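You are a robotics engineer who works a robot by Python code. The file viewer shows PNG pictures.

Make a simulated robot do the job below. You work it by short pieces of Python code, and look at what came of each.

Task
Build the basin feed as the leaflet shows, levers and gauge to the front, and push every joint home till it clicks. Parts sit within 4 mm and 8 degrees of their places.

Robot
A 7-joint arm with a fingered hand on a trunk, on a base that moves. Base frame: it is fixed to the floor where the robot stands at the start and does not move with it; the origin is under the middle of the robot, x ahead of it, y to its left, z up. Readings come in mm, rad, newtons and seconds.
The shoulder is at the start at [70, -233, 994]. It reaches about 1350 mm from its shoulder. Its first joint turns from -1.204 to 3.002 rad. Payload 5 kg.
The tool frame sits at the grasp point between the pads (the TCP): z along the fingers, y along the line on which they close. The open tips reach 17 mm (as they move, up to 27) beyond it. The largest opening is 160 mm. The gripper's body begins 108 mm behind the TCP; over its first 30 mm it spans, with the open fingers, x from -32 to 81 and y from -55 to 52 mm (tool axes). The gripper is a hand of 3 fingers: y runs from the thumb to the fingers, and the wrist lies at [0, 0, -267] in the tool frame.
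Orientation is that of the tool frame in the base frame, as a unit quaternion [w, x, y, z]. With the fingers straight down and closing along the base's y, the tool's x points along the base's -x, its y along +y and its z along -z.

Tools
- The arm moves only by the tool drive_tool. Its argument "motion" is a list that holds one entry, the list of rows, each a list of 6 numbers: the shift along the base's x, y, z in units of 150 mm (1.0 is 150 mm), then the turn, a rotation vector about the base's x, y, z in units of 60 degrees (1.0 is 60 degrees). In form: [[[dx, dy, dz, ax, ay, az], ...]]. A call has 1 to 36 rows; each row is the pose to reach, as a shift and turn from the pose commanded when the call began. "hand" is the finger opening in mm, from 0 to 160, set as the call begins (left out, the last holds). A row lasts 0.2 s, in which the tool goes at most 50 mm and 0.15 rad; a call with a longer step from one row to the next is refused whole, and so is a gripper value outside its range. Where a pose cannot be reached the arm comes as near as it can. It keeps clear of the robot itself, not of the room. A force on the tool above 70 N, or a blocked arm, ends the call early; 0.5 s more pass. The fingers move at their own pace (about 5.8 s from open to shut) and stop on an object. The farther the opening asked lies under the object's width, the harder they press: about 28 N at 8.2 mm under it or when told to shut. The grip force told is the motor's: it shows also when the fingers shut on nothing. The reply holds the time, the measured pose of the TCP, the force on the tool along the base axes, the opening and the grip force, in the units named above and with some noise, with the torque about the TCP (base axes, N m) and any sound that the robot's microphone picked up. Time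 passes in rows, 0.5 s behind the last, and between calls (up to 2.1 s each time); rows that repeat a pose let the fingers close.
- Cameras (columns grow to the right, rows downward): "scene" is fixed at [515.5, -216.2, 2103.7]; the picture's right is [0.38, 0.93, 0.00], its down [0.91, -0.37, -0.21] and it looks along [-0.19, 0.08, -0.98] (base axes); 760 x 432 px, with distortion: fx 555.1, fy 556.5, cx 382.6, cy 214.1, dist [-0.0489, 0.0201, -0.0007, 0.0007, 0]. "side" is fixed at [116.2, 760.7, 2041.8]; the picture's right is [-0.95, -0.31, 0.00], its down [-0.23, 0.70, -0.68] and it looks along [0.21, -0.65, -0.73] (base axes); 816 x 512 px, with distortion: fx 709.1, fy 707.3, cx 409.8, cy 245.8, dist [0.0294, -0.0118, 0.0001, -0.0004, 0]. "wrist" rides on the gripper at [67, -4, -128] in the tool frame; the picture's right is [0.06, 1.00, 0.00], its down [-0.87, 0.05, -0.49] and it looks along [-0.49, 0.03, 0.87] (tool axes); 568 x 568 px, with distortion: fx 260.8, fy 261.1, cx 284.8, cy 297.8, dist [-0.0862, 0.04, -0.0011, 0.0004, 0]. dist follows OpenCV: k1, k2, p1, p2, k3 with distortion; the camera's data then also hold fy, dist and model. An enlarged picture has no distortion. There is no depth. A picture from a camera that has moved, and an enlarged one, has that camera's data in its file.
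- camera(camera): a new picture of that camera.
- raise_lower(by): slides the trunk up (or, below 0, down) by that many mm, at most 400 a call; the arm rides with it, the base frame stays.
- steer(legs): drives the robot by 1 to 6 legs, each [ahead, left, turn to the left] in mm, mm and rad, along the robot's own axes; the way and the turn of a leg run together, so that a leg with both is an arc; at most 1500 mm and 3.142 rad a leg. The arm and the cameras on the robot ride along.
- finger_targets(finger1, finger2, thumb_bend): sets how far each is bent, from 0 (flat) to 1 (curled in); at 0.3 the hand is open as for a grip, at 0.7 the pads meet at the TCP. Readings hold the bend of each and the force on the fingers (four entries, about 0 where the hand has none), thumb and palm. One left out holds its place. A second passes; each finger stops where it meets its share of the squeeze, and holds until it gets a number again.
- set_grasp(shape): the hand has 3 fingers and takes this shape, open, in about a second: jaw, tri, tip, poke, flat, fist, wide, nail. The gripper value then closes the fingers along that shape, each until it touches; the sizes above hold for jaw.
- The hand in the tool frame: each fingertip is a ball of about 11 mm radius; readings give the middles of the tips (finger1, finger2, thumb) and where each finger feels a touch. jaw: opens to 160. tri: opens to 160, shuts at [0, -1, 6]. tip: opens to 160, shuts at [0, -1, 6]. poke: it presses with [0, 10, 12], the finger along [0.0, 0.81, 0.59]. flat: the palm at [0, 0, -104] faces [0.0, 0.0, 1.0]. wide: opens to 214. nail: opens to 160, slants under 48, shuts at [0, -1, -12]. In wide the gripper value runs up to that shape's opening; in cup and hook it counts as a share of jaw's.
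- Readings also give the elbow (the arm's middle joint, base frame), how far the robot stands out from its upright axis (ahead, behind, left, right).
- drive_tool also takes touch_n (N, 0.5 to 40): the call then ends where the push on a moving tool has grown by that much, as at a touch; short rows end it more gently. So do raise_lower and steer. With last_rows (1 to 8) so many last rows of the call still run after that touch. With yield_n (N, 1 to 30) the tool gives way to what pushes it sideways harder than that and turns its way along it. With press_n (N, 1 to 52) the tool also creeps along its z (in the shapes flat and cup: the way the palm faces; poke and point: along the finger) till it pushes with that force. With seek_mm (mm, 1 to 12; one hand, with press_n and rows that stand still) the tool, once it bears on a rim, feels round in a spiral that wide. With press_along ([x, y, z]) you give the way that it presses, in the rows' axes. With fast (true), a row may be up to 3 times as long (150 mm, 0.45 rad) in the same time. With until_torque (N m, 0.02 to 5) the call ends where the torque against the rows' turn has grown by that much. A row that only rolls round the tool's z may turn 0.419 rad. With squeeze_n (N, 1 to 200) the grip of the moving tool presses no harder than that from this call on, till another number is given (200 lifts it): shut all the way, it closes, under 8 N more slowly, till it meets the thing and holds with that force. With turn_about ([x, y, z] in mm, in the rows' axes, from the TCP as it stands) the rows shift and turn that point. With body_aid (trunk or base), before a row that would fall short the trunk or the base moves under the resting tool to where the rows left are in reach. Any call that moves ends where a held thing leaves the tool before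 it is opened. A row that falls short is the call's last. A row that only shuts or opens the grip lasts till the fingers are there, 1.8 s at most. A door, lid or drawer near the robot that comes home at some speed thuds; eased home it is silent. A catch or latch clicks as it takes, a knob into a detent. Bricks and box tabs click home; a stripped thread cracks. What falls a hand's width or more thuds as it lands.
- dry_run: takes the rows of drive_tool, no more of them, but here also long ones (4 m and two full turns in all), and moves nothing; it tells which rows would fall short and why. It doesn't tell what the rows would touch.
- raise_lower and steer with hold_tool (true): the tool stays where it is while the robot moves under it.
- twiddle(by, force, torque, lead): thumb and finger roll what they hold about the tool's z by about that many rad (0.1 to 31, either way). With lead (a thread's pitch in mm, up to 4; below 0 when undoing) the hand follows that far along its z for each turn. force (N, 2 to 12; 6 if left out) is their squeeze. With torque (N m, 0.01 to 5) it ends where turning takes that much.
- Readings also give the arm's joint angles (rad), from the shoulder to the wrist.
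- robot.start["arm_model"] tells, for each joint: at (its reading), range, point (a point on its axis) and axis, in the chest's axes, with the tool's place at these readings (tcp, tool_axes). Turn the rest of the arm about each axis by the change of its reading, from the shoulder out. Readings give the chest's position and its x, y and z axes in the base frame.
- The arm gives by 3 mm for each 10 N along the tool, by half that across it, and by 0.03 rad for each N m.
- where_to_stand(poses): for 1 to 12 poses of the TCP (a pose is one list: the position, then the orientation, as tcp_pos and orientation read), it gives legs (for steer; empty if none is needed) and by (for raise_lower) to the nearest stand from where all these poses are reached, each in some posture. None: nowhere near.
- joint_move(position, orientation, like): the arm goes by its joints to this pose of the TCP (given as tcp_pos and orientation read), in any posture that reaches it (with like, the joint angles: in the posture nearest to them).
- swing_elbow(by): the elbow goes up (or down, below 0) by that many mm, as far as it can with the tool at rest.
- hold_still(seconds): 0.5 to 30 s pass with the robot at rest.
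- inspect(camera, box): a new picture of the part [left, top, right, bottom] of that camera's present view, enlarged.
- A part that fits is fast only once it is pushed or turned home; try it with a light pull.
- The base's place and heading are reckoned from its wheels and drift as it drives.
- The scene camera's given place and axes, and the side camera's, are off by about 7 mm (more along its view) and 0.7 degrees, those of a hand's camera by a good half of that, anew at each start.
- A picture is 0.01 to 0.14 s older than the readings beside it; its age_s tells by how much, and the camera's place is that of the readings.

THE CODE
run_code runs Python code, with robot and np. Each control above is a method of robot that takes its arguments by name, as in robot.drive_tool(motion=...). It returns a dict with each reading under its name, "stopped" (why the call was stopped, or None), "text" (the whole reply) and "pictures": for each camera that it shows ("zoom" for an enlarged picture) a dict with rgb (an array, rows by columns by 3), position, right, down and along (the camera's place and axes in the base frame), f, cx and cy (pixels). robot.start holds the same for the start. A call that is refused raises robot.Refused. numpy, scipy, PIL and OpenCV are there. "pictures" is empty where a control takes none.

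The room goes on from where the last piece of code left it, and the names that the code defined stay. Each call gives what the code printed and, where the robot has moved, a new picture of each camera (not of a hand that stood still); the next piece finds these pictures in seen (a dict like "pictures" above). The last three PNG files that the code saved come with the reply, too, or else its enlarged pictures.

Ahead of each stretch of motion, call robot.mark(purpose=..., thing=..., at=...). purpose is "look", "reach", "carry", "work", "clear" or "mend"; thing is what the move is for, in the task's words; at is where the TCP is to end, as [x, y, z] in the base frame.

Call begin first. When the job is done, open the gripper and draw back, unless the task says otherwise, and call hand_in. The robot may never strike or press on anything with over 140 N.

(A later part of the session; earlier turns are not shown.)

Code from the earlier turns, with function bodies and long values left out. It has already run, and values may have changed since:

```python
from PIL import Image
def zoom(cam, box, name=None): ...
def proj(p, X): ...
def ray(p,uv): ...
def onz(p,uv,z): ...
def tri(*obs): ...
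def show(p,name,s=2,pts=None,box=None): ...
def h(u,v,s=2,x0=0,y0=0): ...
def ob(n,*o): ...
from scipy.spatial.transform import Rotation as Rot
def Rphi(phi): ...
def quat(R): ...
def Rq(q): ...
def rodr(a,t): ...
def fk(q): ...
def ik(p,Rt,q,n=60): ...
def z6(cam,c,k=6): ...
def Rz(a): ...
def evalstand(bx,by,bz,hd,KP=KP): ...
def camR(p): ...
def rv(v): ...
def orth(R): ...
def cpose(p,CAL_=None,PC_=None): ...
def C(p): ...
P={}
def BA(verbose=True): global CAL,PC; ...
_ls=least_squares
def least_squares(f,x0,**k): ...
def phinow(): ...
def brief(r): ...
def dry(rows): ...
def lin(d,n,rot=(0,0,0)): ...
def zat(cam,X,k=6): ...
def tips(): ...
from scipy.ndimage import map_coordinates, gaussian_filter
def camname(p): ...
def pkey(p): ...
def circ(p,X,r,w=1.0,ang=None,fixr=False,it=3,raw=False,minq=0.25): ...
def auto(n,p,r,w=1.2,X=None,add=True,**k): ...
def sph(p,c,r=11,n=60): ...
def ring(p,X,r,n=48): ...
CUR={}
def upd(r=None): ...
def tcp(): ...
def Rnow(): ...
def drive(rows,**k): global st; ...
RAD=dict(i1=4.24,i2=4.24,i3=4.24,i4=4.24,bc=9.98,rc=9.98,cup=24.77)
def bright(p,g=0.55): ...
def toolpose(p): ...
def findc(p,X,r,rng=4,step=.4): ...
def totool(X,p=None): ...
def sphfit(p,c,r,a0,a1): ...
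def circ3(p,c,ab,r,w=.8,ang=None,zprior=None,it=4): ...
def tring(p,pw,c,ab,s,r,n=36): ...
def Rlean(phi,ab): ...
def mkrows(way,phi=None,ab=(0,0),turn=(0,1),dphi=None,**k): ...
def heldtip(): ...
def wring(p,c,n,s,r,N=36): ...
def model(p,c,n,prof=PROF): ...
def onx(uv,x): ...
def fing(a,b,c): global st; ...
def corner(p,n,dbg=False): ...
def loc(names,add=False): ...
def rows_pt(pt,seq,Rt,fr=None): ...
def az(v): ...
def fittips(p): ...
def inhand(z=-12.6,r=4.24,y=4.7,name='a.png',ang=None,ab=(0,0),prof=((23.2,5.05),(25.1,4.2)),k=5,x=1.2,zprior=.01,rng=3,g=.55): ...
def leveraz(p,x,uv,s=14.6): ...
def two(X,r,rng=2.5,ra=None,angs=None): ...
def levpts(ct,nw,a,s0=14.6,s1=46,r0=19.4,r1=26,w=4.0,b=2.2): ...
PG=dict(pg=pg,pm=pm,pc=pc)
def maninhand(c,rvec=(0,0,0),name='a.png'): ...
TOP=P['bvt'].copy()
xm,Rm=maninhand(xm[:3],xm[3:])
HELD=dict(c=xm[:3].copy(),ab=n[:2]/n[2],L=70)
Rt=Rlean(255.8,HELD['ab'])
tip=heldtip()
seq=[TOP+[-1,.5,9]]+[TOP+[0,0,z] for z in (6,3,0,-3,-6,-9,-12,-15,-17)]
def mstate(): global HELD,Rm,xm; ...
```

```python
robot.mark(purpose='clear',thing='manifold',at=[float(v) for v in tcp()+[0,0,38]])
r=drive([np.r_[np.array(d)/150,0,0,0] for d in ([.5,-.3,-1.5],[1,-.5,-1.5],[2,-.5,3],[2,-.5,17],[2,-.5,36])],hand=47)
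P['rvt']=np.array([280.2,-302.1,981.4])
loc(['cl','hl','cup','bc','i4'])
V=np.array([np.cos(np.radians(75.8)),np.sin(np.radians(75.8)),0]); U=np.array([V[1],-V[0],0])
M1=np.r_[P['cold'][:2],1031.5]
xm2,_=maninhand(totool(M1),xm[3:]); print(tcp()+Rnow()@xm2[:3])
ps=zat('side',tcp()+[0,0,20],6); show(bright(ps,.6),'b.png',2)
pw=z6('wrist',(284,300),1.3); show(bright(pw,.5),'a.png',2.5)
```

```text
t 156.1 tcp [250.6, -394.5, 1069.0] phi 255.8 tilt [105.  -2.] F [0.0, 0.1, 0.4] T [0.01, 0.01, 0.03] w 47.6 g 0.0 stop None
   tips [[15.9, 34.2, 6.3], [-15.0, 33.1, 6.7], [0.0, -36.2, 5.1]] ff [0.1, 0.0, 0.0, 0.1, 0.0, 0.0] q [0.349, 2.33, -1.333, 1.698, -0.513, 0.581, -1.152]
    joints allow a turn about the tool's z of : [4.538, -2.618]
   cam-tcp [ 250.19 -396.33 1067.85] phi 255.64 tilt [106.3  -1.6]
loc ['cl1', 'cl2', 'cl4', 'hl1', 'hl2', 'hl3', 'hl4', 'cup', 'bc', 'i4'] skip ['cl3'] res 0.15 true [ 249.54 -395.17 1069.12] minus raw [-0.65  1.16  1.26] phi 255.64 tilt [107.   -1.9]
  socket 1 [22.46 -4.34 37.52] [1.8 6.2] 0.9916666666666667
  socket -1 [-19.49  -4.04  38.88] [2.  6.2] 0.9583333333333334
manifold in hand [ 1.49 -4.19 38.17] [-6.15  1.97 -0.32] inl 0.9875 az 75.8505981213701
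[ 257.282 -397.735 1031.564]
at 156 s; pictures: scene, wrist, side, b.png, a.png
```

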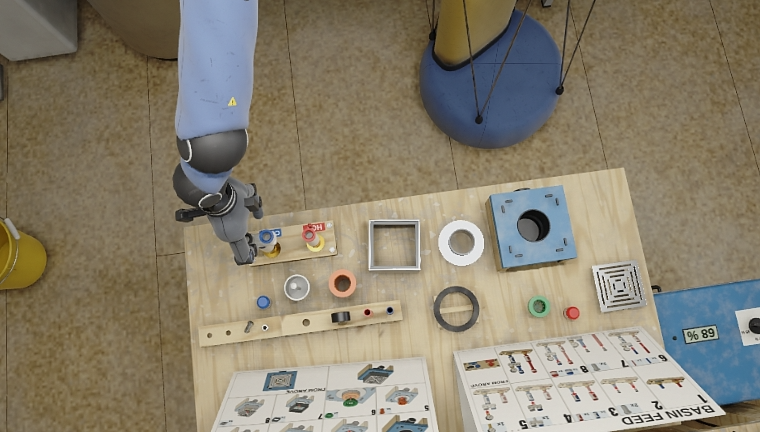

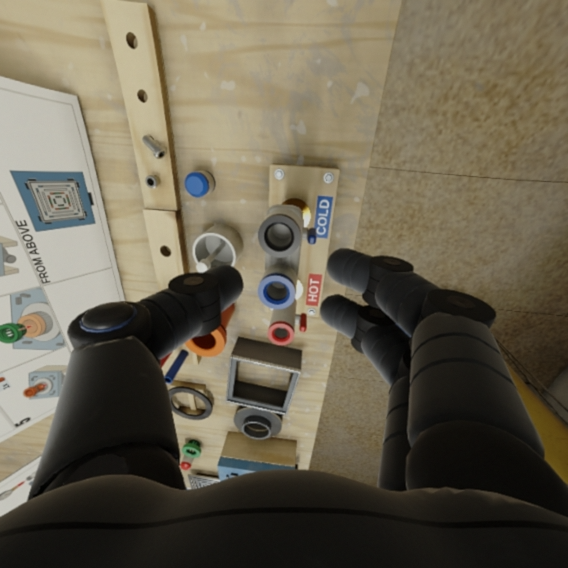

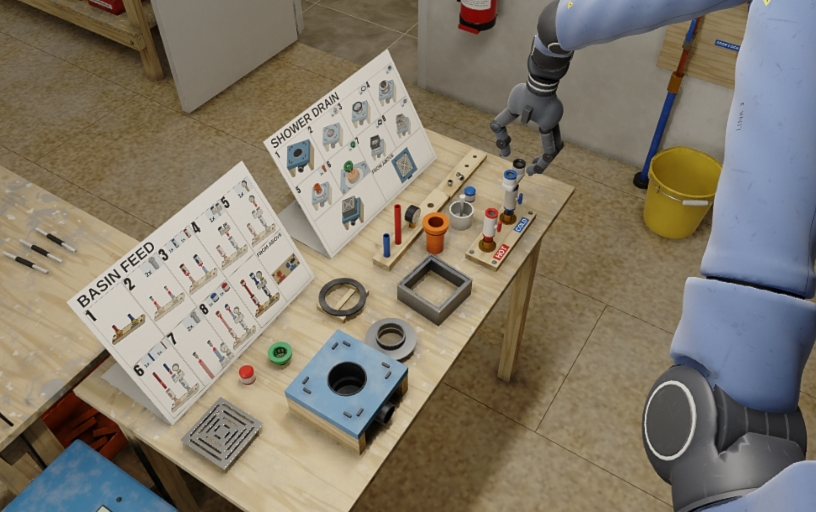

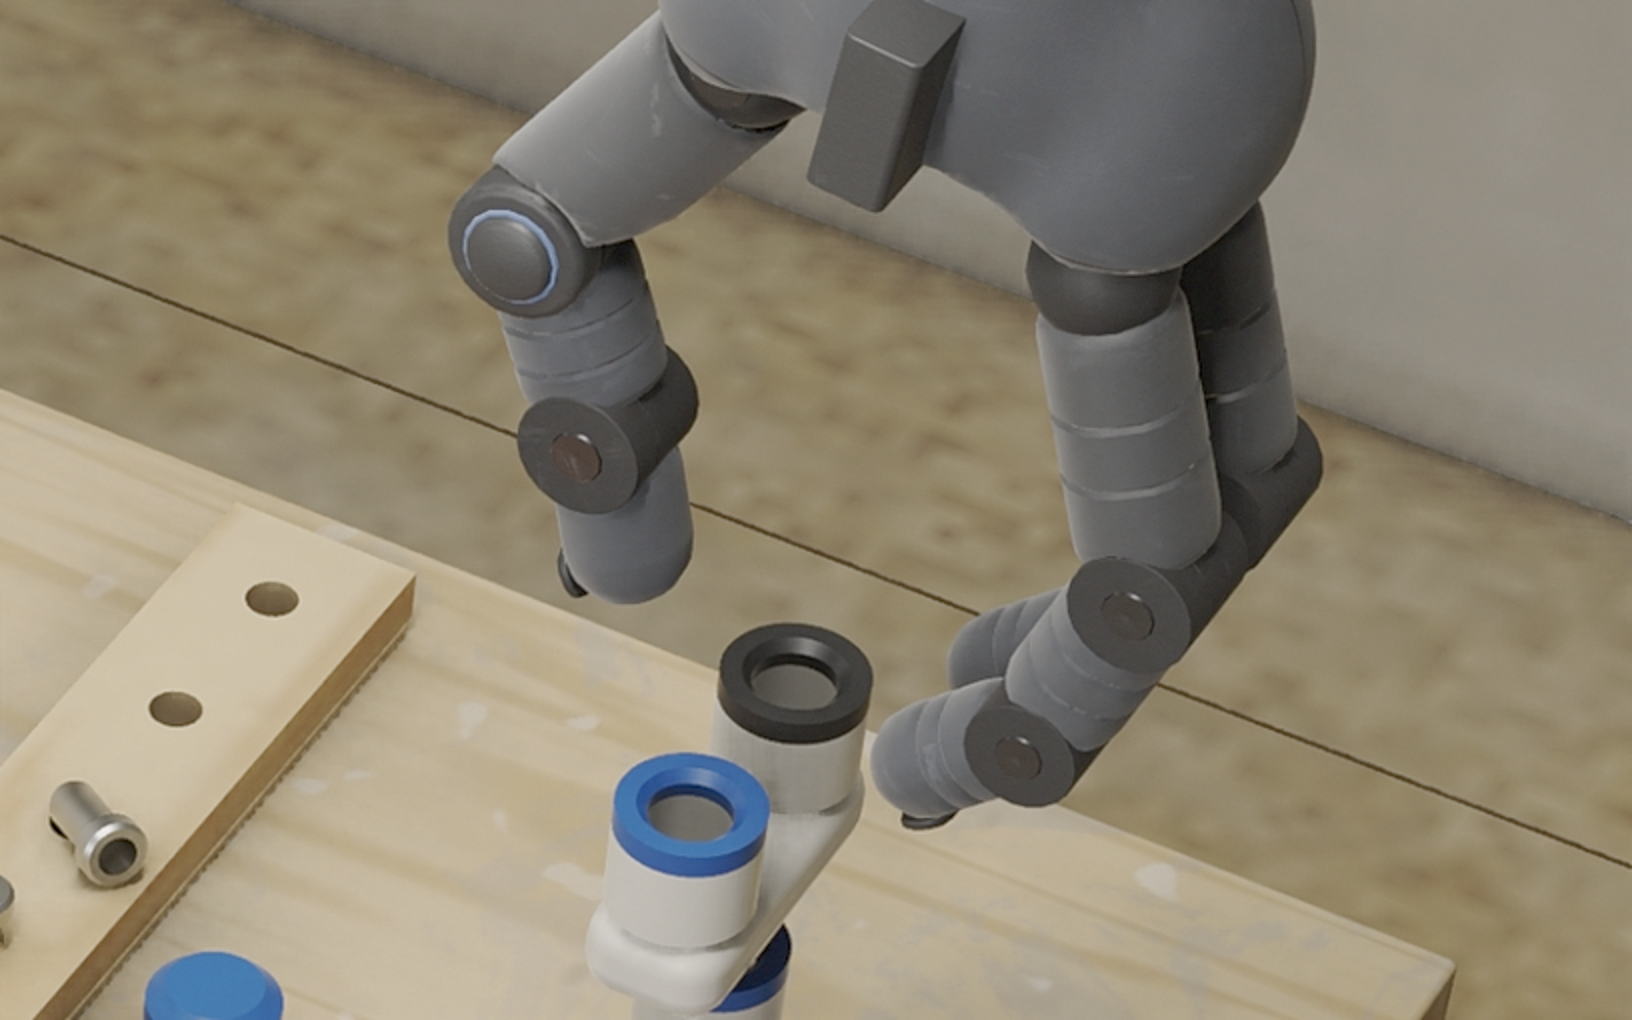

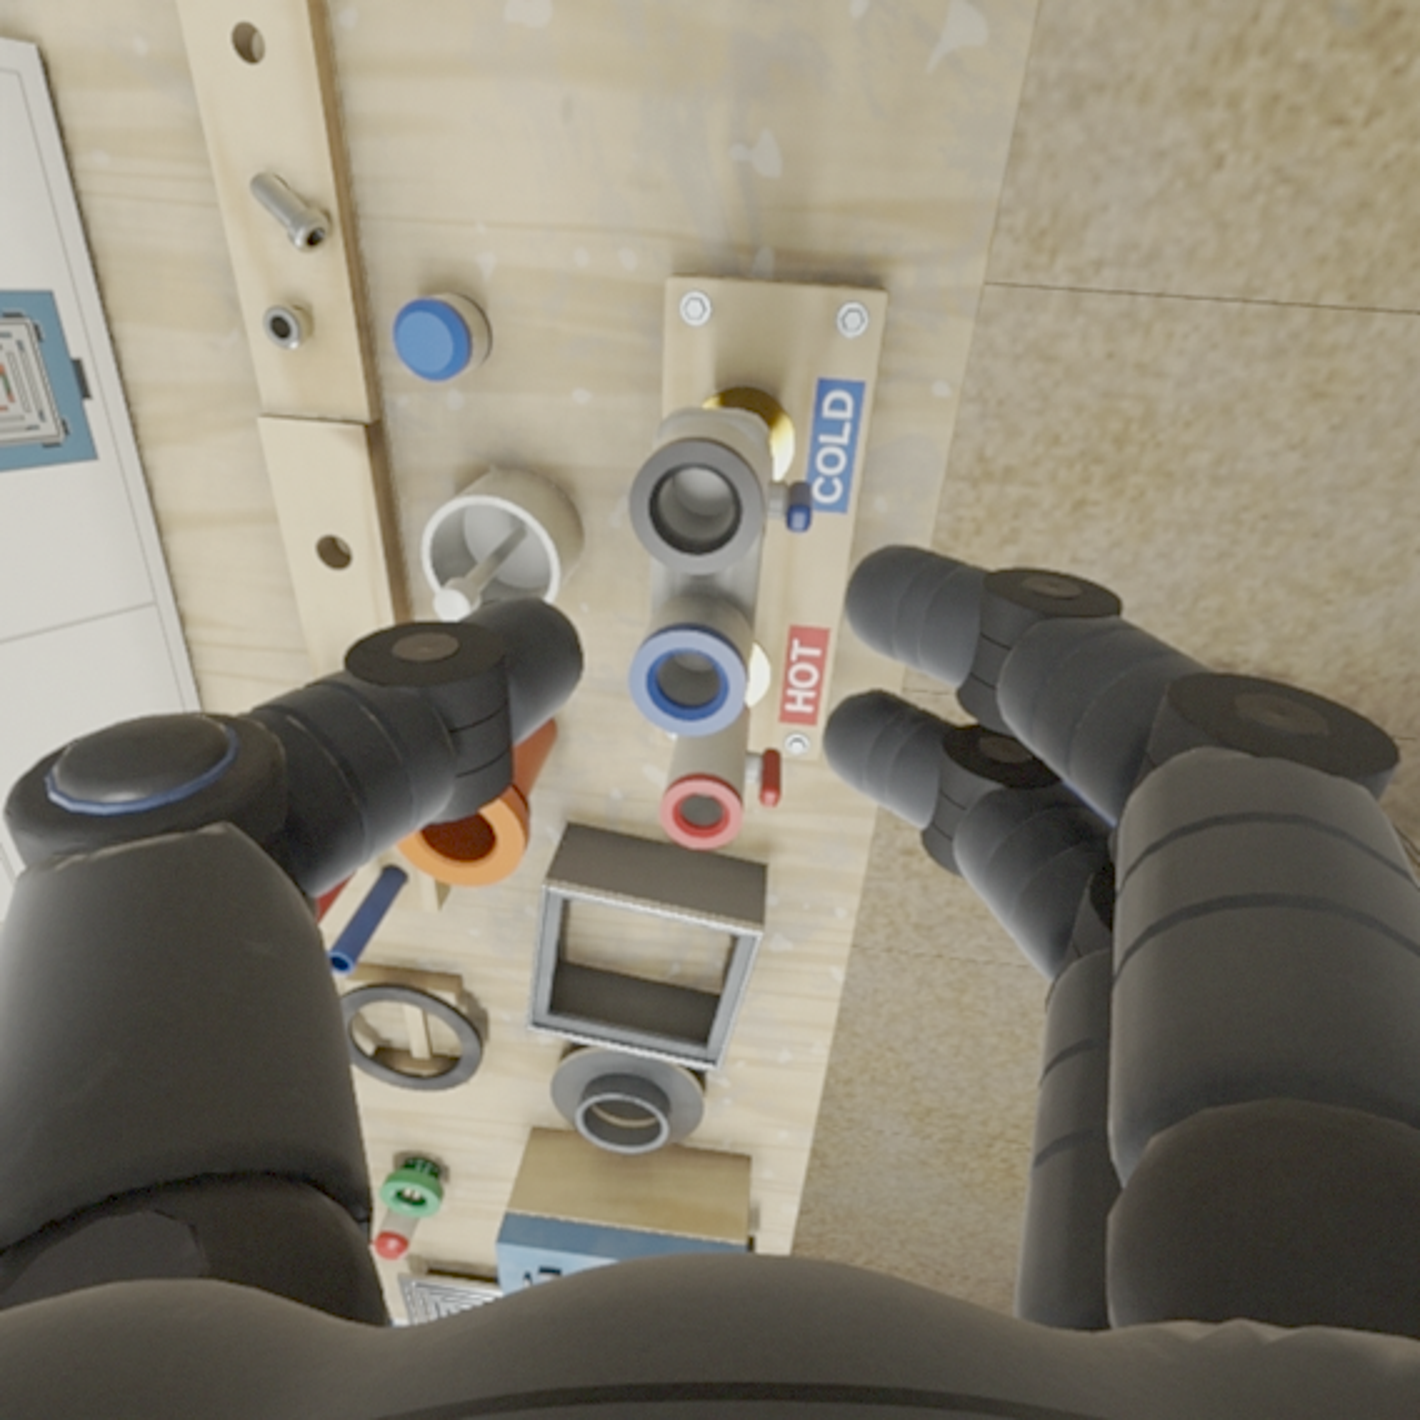

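```python
M1=tcp()+Rnow()@xm2[:3]; ex=Rnow()@_[:,0] if False else -V
P['mk']=tcp()+Rnow()@(xm2[:3]+rv(xm2[3:])[:,0]*21); P['mb']=tcp()+Rnow()@(xm2[:3]-rv(xm2[3:])[:,0]*21); print(P['mk'],P['mb'])
t,R=tcp(),Rnow()
def knk(uvs,uvw,xs,xw):
    def f(v):
        a=proj(C(ps),t+R@[xs-v[2],v[0],v[1]])[0]-h(*uvs,2); b=proj(C(pw),t+R@[xw+v[2],v[0],v[1]])[0]-h(*uvw,2.5); return np.r_[a,b]
    s=_ls(f,[0,-10,12.]); return s.x.round(1),s.fun.round(1)
print('thumb distal',knk((577,457),(425,646),1.4,1.4))
print('thumb mid',knk((510,256),(143,757),1.4,1.4))
print('finger distal',knk((1018,757),(1052,589),-13.6,16.4))
print('finger mid',knk((1127,615),(1278,717),-13.6,16.4))
sc=np.linalg.norm(proj(C(ps),t+R@[0,0,-20])[0]-proj(C(ps),t+R@[0,0,-20]+C(ps)['right'])[0])*2; print('px/mm',sc,'radii',[v/sc for v in (60,70,54,62)])
po=zat('scene',P['or']); Y=circ(po,P['or'],28.5,1.5); print(Y[:4])
print(two(P['rp'],5.55),two(P['bp'],5.55))
```

```text
[ 252.149 -418.096 1031.77 ] [ 262.416 -377.373 1031.358]
thumb distal (array([-44.6, -15.5,  12.6]), array([-0.4, -0.3,  0.5, -0. ]))
thumb mid (array([-65. , -51.9,  14.7]), array([-0. , -0.2,  0.1, -0.1]))
finger distal (array([ 51.6, -10.2,  10.9]), array([ 0.6, -0.3, -0.4, -0.6]))
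finger mid (array([ 62. , -50.6,  11.9]), array([ 0.8, -0.7, -0.3, -0.8]))
px/mm 5.687066202770666 radii [np.float64(10.550255238943548), np.float64(12.308631112100805), np.float64(9.495229715049192), np.float64(10.901930413574998)]
(array([ 394.806, -275.056,  942.968]), np.float64(28.977406126557884), 0.04752956843765498, 0.975)
   scene [ 472.51 -247.22  990.34] r 6.19 inl 0.75
   side [ 472.62 -247.23  990.34] r 5.57 inl 1.00
  two [ 472.56 -247.19  990.39] [0.1, 0.1]
   scene [ 483.4  -203.17  940.75] r 5.90 inl 0.79
   side [ 483.47 -203.34  940.75] r 5.55 inl 0.99
  two [ 483.41 -203.18  940.94] [0.0, 0.0]
[ 472.556 -247.194  990.391] [ 483.408 -203.177  940.942]
at 156 s; pictures: 862_zoom.png, 863_zoom.png, 864_zoom.png
```

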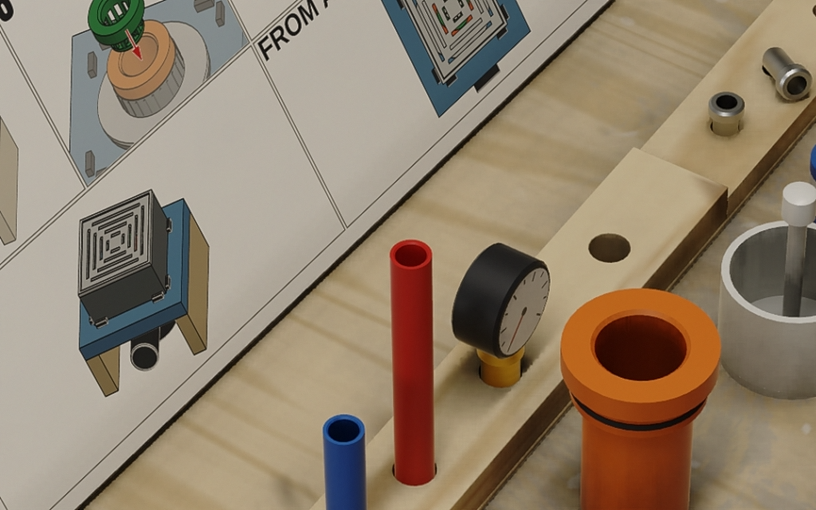

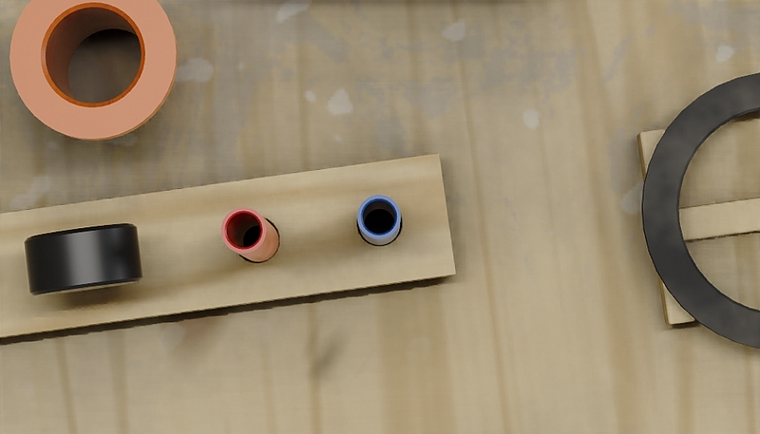

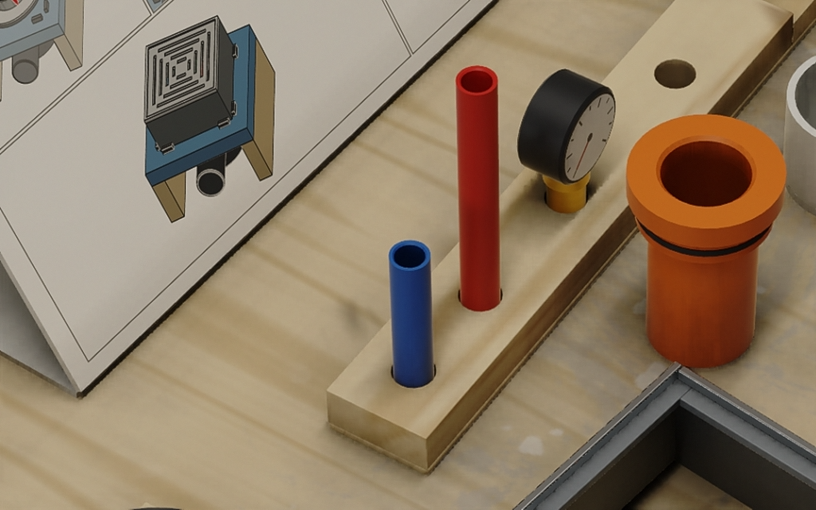

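```python
P['rp']=np.array([472.56,-247.19,990.39]); P['bp']=np.array([483.41,-203.18,940.9])
def handsph(w,shape='jaw'):
    """spheres (x,y,z,r) of the hand in the tool frame at opening w"""
    d=(w-47.6)/2; S=[]
    if shape=='jaw':
        ch={'t':[(-36.5-d,8,11.3),(-44.6-.72*d,-15.5-.12*d,11.5),(-65-.55*d,-52,13),(-35,-104,17)],'f':[(33.5+d,8.5,10.2),(51.6+.85*d,-10.2-.28*d,10.3),(62+.6*d,-50.6-.3*d,11.6),(42,-104,13)]}
    else:
        ch={'t':[(-36.5-d,-9.5,11.3),(-60-d,-17,11.5),(-79-d,-52,13),(-35,-104,17)],'f':[(33.5+d,-9.5,10.2),(58.5+d,-15,10.3),(76.5+d,-53,11.6),(42,-104,13)]}
    for k,x0 in (('t',1.4),('f',16.4),('f',-13.6)):
        c=np.array(ch[k],float)
        for a,b in zip(c[:-1],c[1:]):
            for s in np.linspace(0,1,7): q=a+(b-a)*s; S.append([x0,*q])
        for q,hw in zip(c[1:3],(12.6,15) if k=='t' else (10.9,11.9)):
            for an in np.linspace(0,2*np.pi,12,endpoint=False):
                for sg in (1,-1): S.append([x0+sg*(hw-1),q[0]+(q[2]-1.8)*np.cos(an),q[1]+(q[2]-1.8)*np.sin(an),1])
        e=(c[0,:2]-c[1,:2]); e/=np.linalg.norm(e); o=np.array([-e[1],e[0]]); o*=np.sign(o[0]*c[0,0]) if abs(o[0])>.3 else np.sign(o[1])
        for s in (-3,3): S.append([x0,*(c[0,:2]+o*(c[0,2]-.5)+e*s),3])
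    for xx,yy,zz,rr in [(0,25,-135,33),(0,-22,-135,33),(67,-4,-128,20),(45,-4,-135,18),(0,0,-190,40),(0,0,-250,45),(-30,-10,-115,10)]: S.append([xx,yy,zz,rr])
    return np.array(S)
OBS={'or':(P['or'],29),'knob':(P['knob'],6.5),'cup':(P['cup'],27.5),'rp':(P['rp'],7.5),'bp':(P['bp'],7.5),'bc':(P['bc'],14),'i4':(P['i4'],7.1),'rv':(P['rvt'],14),'mk':(P['mk'],14),'mb':(P['mb'],14),
     'rl':(P['rvt']-22.6*U-[0,0,14.6],4.5),'bl':(P['bvt']-22.6*U-[0,0,14.6],4.5)}
def clear(t,R,w,shape='jaw',skip=(),extra=None):
    S=handsph(w,shape)
    if extra is not None: S=np.r_[S,extra]
    X=t+S[:,:3]@R.T; o={}
    for k,(c,r_) in OBS.items():
        if k in skip: continue
        a=np.linalg.norm(X[:,:2]-c[:2],axis=1)-r_; b=X[:,2]-c[2]; o[k]=(np.where((a<0)&(b<0),np.maximum(a,b),np.hypot(np.maximum(a,0),np.maximum(b,0)))-S[:,3]).min()
    uu=(X-P['g'])@U; vv=(X-P['g'])@V; v0=(P['r2']-P['g'])@V; v1=(P['r3']-P['g'])@V
    o['rack']=(np.linalg.norm(np.maximum(np.c_[abs(uu)-21.7,np.maximum(v0-vv,vv-v1),X[:,2]-878.6],0),axis=1)-S[:,3]).min()
    o['rack2']=(np.linalg.norm(np.maximum(np.c_[abs(uu)-21.7,np.maximum(v0-186-vv,vv-v0),X[:,2]-872.8],0),axis=1)-S[:,3]).min()
    o['table']=(X[:,2]-857-S[:,3]).min()
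    o['leaf']=((85+(X[:,2]-857)*.3-uu)*.95-S[:,3]).min()
    return o
def fmt(o,lim=25): return {k:round(float(v),1) for k,v in sorted(o.items(),key=lambda a:a[1]) if v<lim}
for phi in (165.2,345.2):
    for th in (20,25,30,35,40):
        Rt=rv(U*np.radians(th))@Rphi(phi); tg=P['g']-Rt@[1.4,.3,8.3]
        print(phi,th,(Rt[:,2]@V).round(2),fmt(clear(tg,Rt,47.6)))
```

```text
165.2 20 0.34 {'rp': 2.2, 'rack': 14.6, 'or': 17.1}
165.2 25 0.42 {'rp': 5.1, 'rack': 11.1, 'or': 16.7}
165.2 30 0.5 {'rack': 7.7, 'rp': 8.3, 'or': 16.4}
165.2 35 0.57 {'rack': 4.6, 'rp': 12.0, 'or': 16.0}
165.2 40 0.64 {'rack': 1.8, 'or': 15.6, 'rp': 16.0, 'table': 23.4}
345.2 20 0.34 {'rp': -0.0, 'rack': 14.4}
345.2 25 0.42 {'rp': 5.1, 'rack': 11.6}
345.2 30 0.5 {'rp': 6.4, 'rack': 9.0}
345.2 35 0.57 {'rack': 6.6, 'rp': 8.2}
345.2 40 0.64 {'rack': 4.4, 'rp': 10.2}
at 156 s; pictures: none, as the robot has not moved
```

```python
def path(way,Rt,turn=(0,1),rad=40,step=42,acc=12,nmin=1,via=None):
    """smooth rows through absolute TCP way points, turning to Rt (by way of the rotation vector via, if given)"""
    p0,R0=tcp(),Rnow(); pts=[p0]+[np.array(w,float) for w in way]; pa=[pts[0]]
    for i in range(1,len(pts)-1):
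        a,b,c=pts[i-1],pts[i],pts[i+1]; la,lc=np.linalg.norm(b-a),np.linalg.norm(c-b); r_=rad[i-1] if hasattr(rad,'__len__') else rad
        ra=min(r_,la*(.9 if i==1 else .5)); rc=min(r_,lc*(.95 if i==len(pts)-2 else .5)); s,e=b+(a-b)*ra/la,b+(c-b)*rc/lc
        pa+=[(1-t)**2*s+2*t*(1-t)*b+t*t*e for t in np.linspace(0,1,15)]
    pa.append(pts[-1]); pa=np.array(pa); L=np.r_[0,np.cumsum(np.linalg.norm(np.diff(pa,axis=0),axis=1)+1e-9)]
    w=Rot.from_matrix(Rt@R0.T).as_rotvec()
    if via is not None: w2=Rot.from_matrix((rv(np.array(via,float))@R0).T@Rt).as_rotvec(); Rf=lambda t: rv(np.array(via,float)*t)@R0@rv(w2*t); ang=np.hypot(np.linalg.norm(via),np.linalg.norm(w2))*1.02
    else: Rf=lambda t: rv(w*t)@R0; ang=np.linalg.norm(w)
    for n in range(nmin,37):
        ww=np.minimum(np.minimum(np.arange(n)+.6,n-np.arange(n)-.4),max(step/acc,1)); s=np.cumsum(ww)/ww.sum()
        tn=(np.arange(n)+1)/n; t0,t1=np.interp(turn,np.r_[0,s],np.r_[0,tn]); tt=np.clip((tn-t0)/(t1-t0),0,1)
        if (ww/ww.sum()*L[-1]).max()<=min(step,acc*ww.max())+1e-6 and np.abs(np.diff(np.r_[0,tt])).max()*ang<=0.145: break
    return [np.r_[(np.array([np.interp(si*L[-1],L,pa[:,j]) for j in range(3)])-p0)/150,Rot.from_matrix(Rf(ti)@R0.T).as_rotvec()/np.radians(60)] for si,ti in zip(s,tt)]
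def sweep(rows,w,shape='jaw',skip=(),extra=None):
    p0,R0=tcp(),Rnow(); o={}; prev=np.zeros(6)
    for row in rows:
        Ra,Rb=rv(prev[3:]*np.radians(60)),rv(row[3:]*np.radians(60)); dw=Rot.from_matrix(Rb@Ra.T).as_rotvec()
        for f in (.25,.5,.75,1):
            for k,v in clear(p0+(prev[:3]+(row[:3]-prev[:3])*f)*150,rv(dw*f)@Ra@R0,w,shape,skip,extra).items(): o[k]=min(o.get(k,1e9),v)
        prev=row
    print(len(rows),'rows, clearances',fmt(o))
Rt=rv(U*np.radians(28))@Rphi(165.2); GG=np.array([1.4,.3,8.3]); tg=P['g']-Rt@GG
rows=path([tcp()+[75,25,8],tg-Rt[:,2]*75,tg],Rt,turn=(0.05,.8),rad=[40,35],acc=10)
sweep(rows,47.6); dry(rows)
fin=P['mk']+[0,0,35]-Rt@GG
dry([rows[-1],rows[-1]+[0,0,1.2,0,0,0],np.r_[(fin-tcp())/150,rows[-1][3:]]]); print(fmt(clear(fin,Rt,47.6),40))
```

```text
19 rows, clearances {'rp': 7.0, 'rack': 9.0, 'or': 15.2, 'mb': 19.0, 'mk': 22.1}
19 every row is in reach
fingertips at the last pose, as now bent (base frame): [[452.0, -274.0, 935.0], [482.0, -281.0, 934.0], [451.0, -338.0, 903.0]]
3 every row is in reach
fingertips at the last pose, as now bent (base frame): [[247.0, -387.0, 1084.0], [276.0, -394.0, 1083.0], [246.0, -451.0, 1052.0]]
{'mk': 14.6}
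at 156 s; pictures: scene, wrist, side
```

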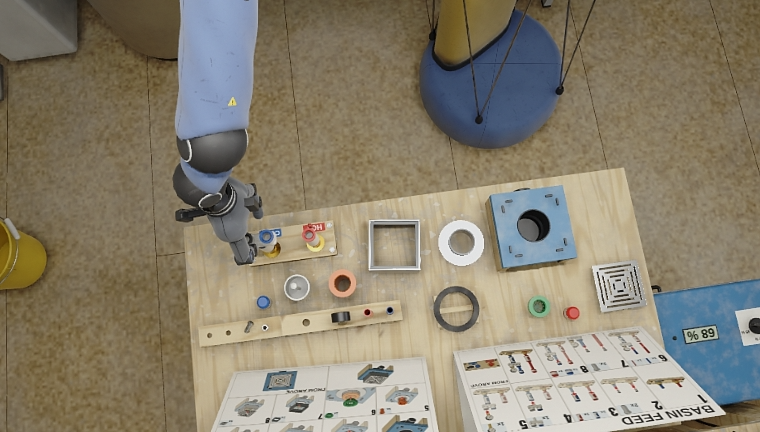

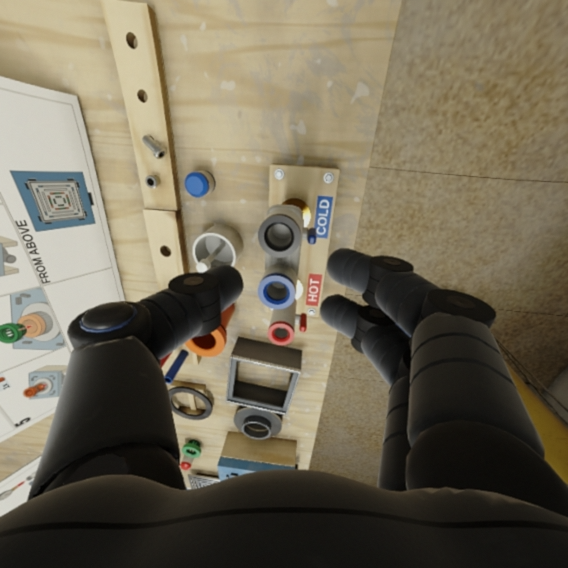

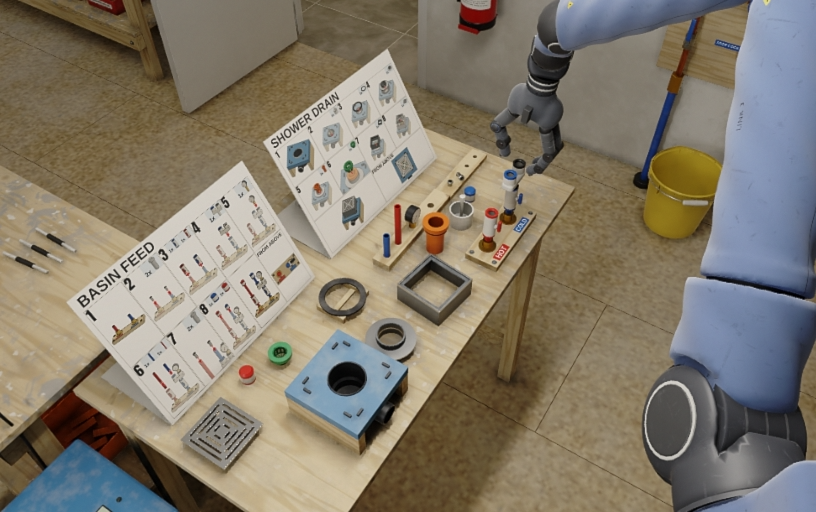

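```python
robot.mark(purpose='reach',thing='gauge',at=[float(v) for v in tg])
rows=path([tcp()+[75,25,8],tg-Rt[:,2]*75,tg-Rt[:,2]*22],Rt,turn=(0.05,.9),rad=[40,35],acc=12); sweep(rows,47.6)
r=drive(rows)
RAD.update(mk=9.9,mb=9.9,rvt=9.9); RAD.pop('bvt',None)
loc(['cl','hl','cup','bc','i4','or','rvt'])
print('gauge in tool',totool(P['g']))
pw=zat('wrist',P['g']-[0,0,15],4); show(bright(pw,.6),'a.png',2,pts=np.concatenate([wring(pw,P['g'],-U,s,r_) for s,r_ in ((10.4,17.3),(8.9,20),(-8.9,20),(10.4,.1))]))
```

```text
17 rows, clearances {'or': 16.3, 'rp': 17.0, 'mb': 18.6, 'mk': 21.8}
t 160.5 tcp [455.2, -320.0, 944.5] phi 165.5 tilt [111. 459.] F [0.2, -0.4, 0.8] T [0.01, 0.02, -0.01] w 47.6 g 0.1 stop None
   tips [[15.9, 34.2, 6.3], [-15.0, 33.1, 6.7], [0.2, -35.1, 5.2]] ff [0.0, 0.0, 0.1, 0.0, 0.0, 0.0] q [0.346, 1.789, -0.937, 1.131, -1.054, 0.909, 0.124]
    joints allow a turn about the tool's z of : [3.142, -4.712]
   cam-tcp [ 455.09 -321.44  944.59] phi 165.58 tilt [110.9 455.7]
loc ['cup', 'or'] skip [] res 0.00 true [ 454.82 -323.05  943.82] minus raw [-0.27 -1.61 -0.77] phi 165.56 tilt [110.8 454.8]
gauge in tool [ 1.695  3.677 31.63 ]
at 160 s; pictures: scene, wrist, side, a.png
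```

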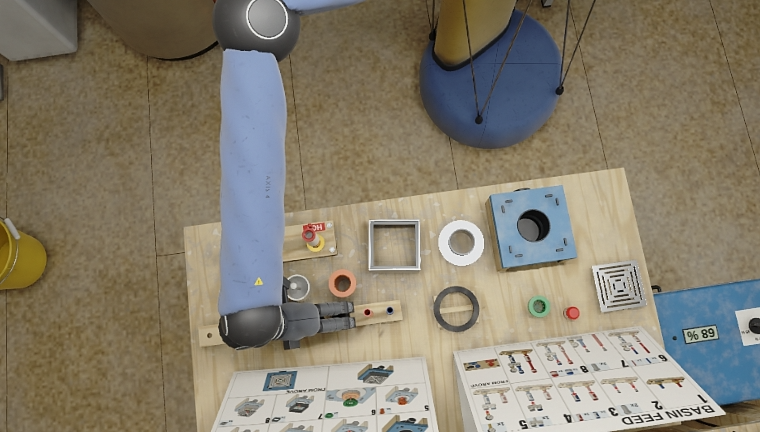

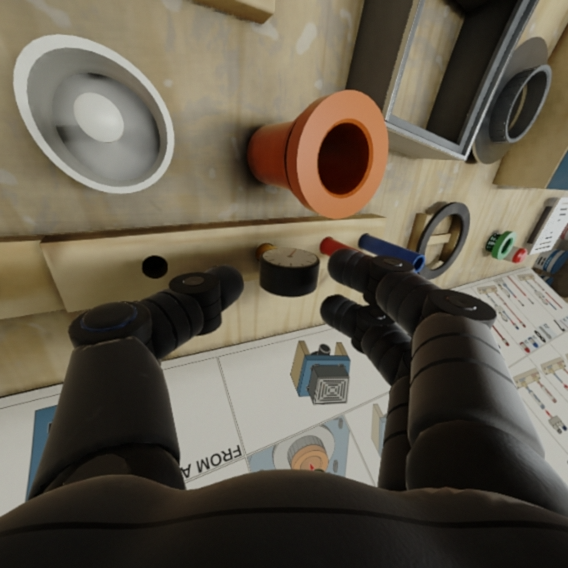

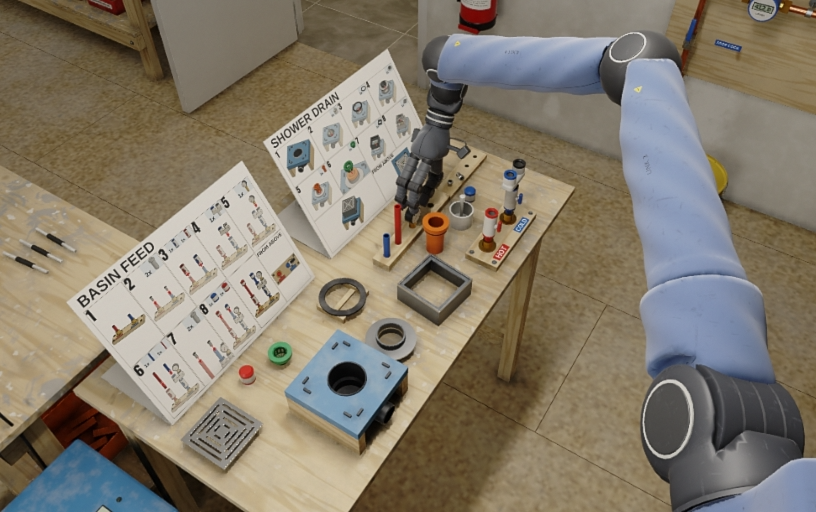

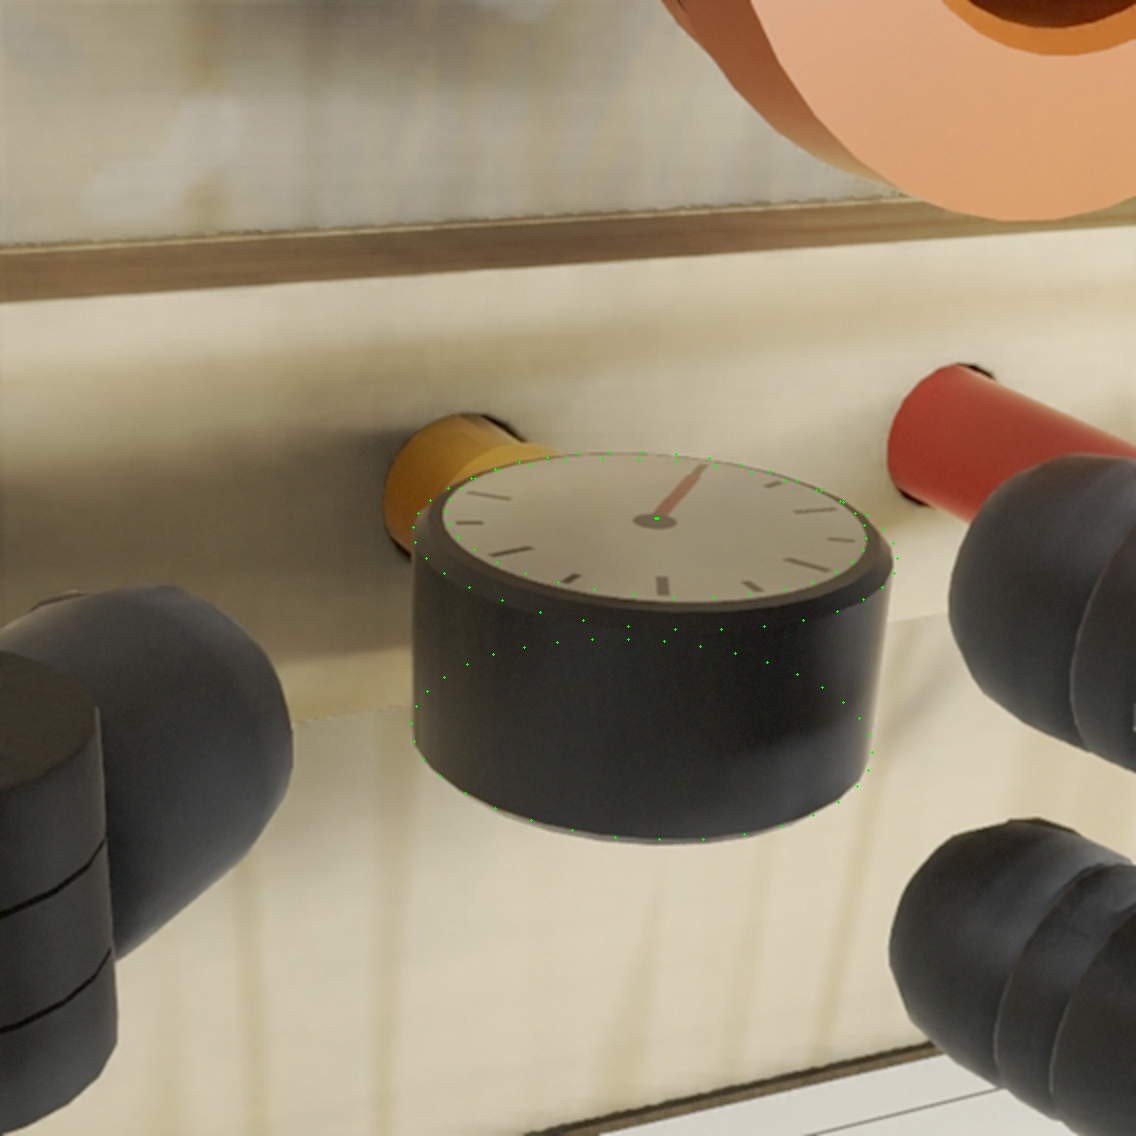

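```python
GREF=pw
Rg0=np.c_[[np.cos(np.radians(165.2)),np.sin(np.radians(165.2)),0],[-np.sin(np.radians(165.2)),np.cos(np.radians(165.2)),0],[0,0,1]]
gg=np.arange(-18,18.01,.2); GY,GZ=np.meshgrid(gg,gg); gm=np.hypot(GY,GZ)<17.6; GP=np.c_[np.full(gm.sum(),10.35),GY[gm],GZ[gm]]
def gsample(p,c,Rg,sig=1):
    im=gaussian_filter(np.log(p['rgb'].astype(float).mean(2)+8),sig); uv=proj(C(p),c+GP@Rg.T); return map_coordinates(im,[uv[:,1],uv[:,0]],order=1,mode='nearest')
GT=np.zeros(GY.shape); GT[gm]=gsample(PG['pg'],P['g'],Rg0,.5); GT[~gm]=GT[gm].min()
Image.fromarray(np.uint8(np.clip(np.exp(GT[::-1]),0,255))).resize((724,724),Image.BICUBIC).save('c.png')
GG=np.array([1.4,1.0,8.3]); tg=P['g']-Rt@GG
rows=path([tg-Rt[:,2]*13,tg],Rt,turn=(0,.5),rad=6,acc=6); sweep(rows,47.6)
r=drive(rows)
loc(['cup','or']); print('gauge in tool',totool(P['g']))
pw=zat('wrist',P['g']-[0,0,10],3.5); show(bright(pw,.6),'a.png',2,pts=np.concatenate([wring(pw,P['g'],-U,s,r_) for s,r_ in ((10.4,17.3),(8.9,20),(-8.9,20),(10.4,.1))]))
```

```text
4 rows, clearances {'rp': 7.6, 'rack': 8.7, 'or': 15.0}
t 161.5 tcp [458.3, -305.1, 926.1] phi 165.2 tilt [120. 456.] F [-0.5, -1.7, 0.1] T [-0.02, -0.01, 0.02] w 47.6 g 0.0 stop None
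   tips [[15.9, 34.2, 6.3], [-15.0, 33.1, 6.7], [0.2, -35.1, 5.2]] ff [0.1, 0.0, 0.1, 0.0, 0.1, 0.0] q [0.408, 1.782, -1.002, 1.176, -0.993, 0.876, 0.187]
    joints allow a turn about the tool's z of : [2.967, -4.712]
   cam-tcp [ 459.43 -306.36  925.  ] phi 165.23 tilt [118.1 457.1]
loc ['cup', 'or'] skip [] res 0.00 true [ 458.1  -308.42  924.73] minus raw [-1.33 -2.06 -0.27] phi 165.22 tilt [117.5 456.1]
gauge in tool [ 1.402 -0.664  7.733]
at 162 s; pictures: scene, wrist, side, c.png, a.png
```

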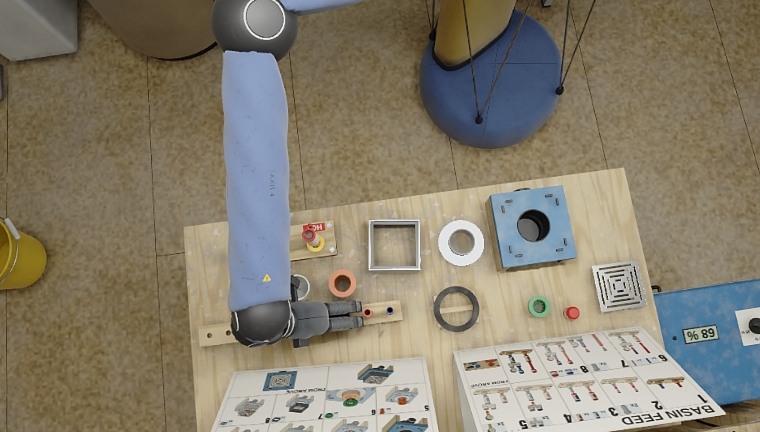

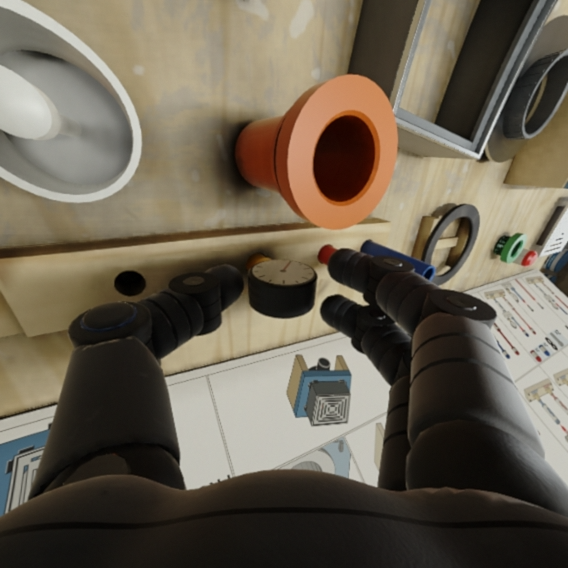

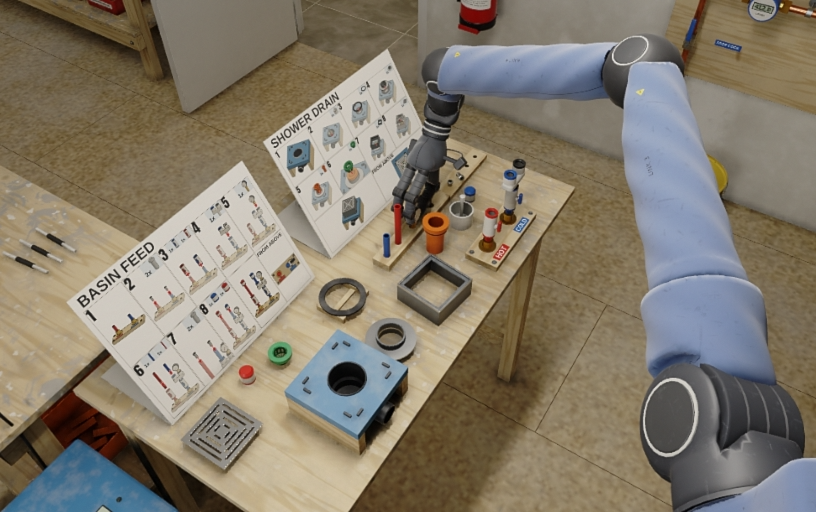

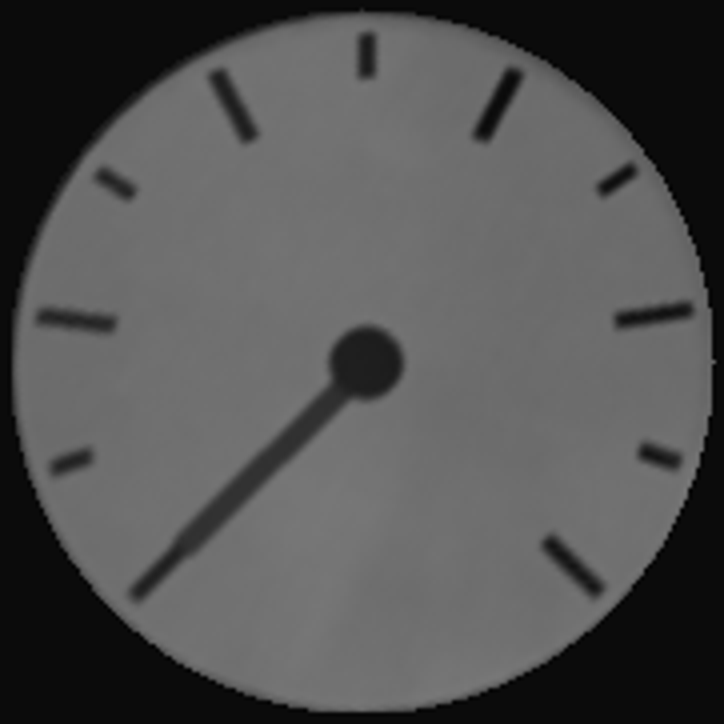

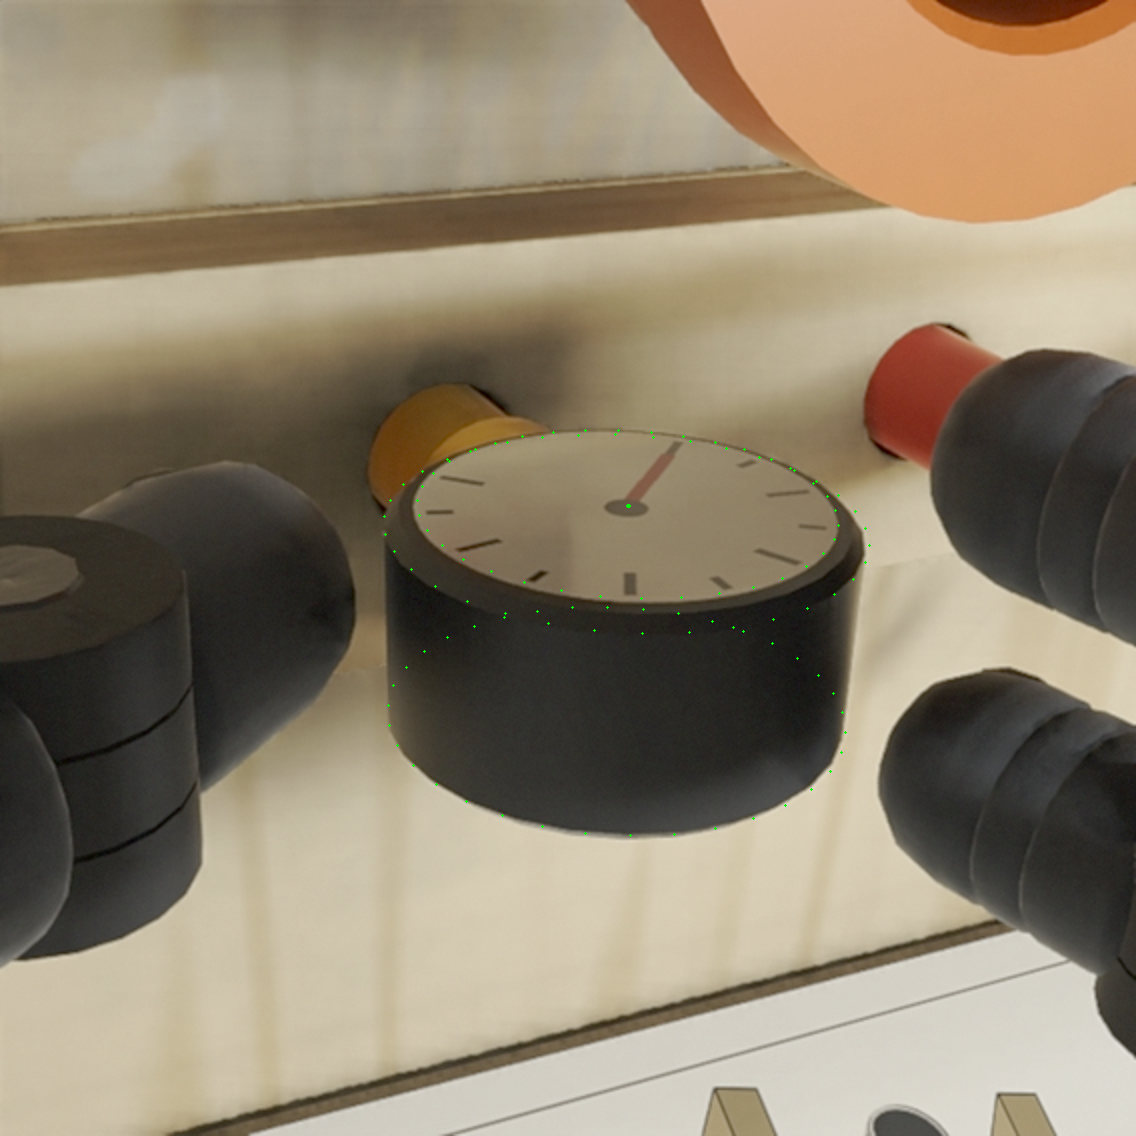

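```python
GPA=np.c_[np.full(GY.size,10.35),GY.ravel(),GZ.ravel()]; gm2=np.hypot(GY,GZ)<16.9; gm3=np.hypot(GY,GZ)<17.9
def grect(im,q,c,Rg,sig):
    uv=proj(q,c+GPA@Rg.T); a=map_coordinates(im,[uv[:,1],uv[:,0]],order=1,mode='nearest').reshape(GY.shape)
    a=gaussian_filter(a,sig)-gaussian_filter(a,sig*2.5); a=a[gm3]; return a/a.std()
glog=lambda p: np.log(p['rgb'].astype(float).mean(2)+8)
GTP=(glog(pw),dict(C(pw)),P['g'].copy(),Rg0)
def gfit(c,Rg,name='a.png'):
    """gauge pose in the tool frame"""
    t,R=toolpose(CUR['pic']); p=z6('wrist',proj(C(CUR['pic']),t+R@(c-Rg[:,2]*10))[0],3.5); t,R=toolpose(p); q=C(p); im=glog(p); x=np.zeros(6)
    for sig,pr in ((10,30),(5,10),(2.5,1),(1.3,.1)):
        T=grect(*GTP,sig)
        f=lambda x: np.r_[(grect(im,q,t+R@(c+x[:3]),R@Rg@rv(x[3:]),sig)-T)[::3],x[3:]*pr*10,x[:3]*pr*.05]
        s=_ls(f,x,x_scale=[1,1,1,.05,.05,.05],diff_step=None,jac=lambda x:np.stack([(f(x+d)-f(x-d))/(2*d.sum()) for d in np.diag([.05,.05,.05,.003,.003,.003])],1),max_nfev=15); x=s.x
    c=c+x[:3]; Rg=Rg@rv(x[3:]); cw=t+R@c; Rw=R@Rg
    print('gauge in hand',c.round(2),'change deg',np.degrees(x[3:]).round(2),'rms %.2f'%s.fun.std(),'world',cw.round(2),'up',Rw[:,2].round(3),'faces %.1f'%az(Rw[:,0]))
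    if name: show(bright(p,.6),name,1.5,pts=np.concatenate([wring(p,cw,Rw[:,0],s_,r_) for s_,r_ in ((10.4,17.3),(8.9,20),(-8.9,20),(10.4,.1))]+[wring(p,cw,-Rw[:,2],GL,7.5)]))
    return c,Rg
GL=57
cg,Rg=totool(P['g']),Rnow().T@Rg0
d=Rnow()@(cg-GG); print(d)
r=drive([np.r_[d/150,0,0,0]]*4,hand=0,squeeze_n=20)
loc(['cup','or'])
cg,Rg=gfit(GG,Rnow().T@Rg0)
```

```text
[-0.446 -1.676 -0.284]
t 162.8 tcp [457.3, -306.6, 924.0] phi 165.2 tilt [120. 456.] F [-0.4, -0.4, -0.7] T [-0.06, 0.0, 0.01] w 34.6 g 14.1 stop None
   tips [[15.4, 28.3, 5.8], [-14.7, 27.6, 5.9], [0.6, -28.0, 4.3]] ff [5.6, 5.5, 0.1, 0.1, 12.5, 0.2] q [0.41, 1.782, -1.005, 1.175, -0.991, 0.878, 0.185]
    mean force : [0.01, -0.31, -0.09]
    touch : [[10.5, 21.5, 3.7], [-9.0, 21.1, 4.8], [-0.6, -18.5, 6.4]]
    joints allow a turn about the tool's z of : [2.967, -4.712]
   cam-tcp [ 458.58 -307.94  924.27] phi 165.21 tilt [118.6 455.9]
loc ['cup', 'or'] skip [] res 0.01 true [ 457.53 -309.85  923.11] minus raw [-1.06 -1.92 -1.16] phi 165.14 tilt [118.2 454.9]
gauge in hand [1.81 1.51 6.93] change deg [-0.63  1.32 -0.41] rms 0.36 world [ 456.94 -304.95  917.71] up [-0.025 -0.005  1.   ] faces 164.8
at 163 s; pictures: scene, wrist, side, a.png
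```

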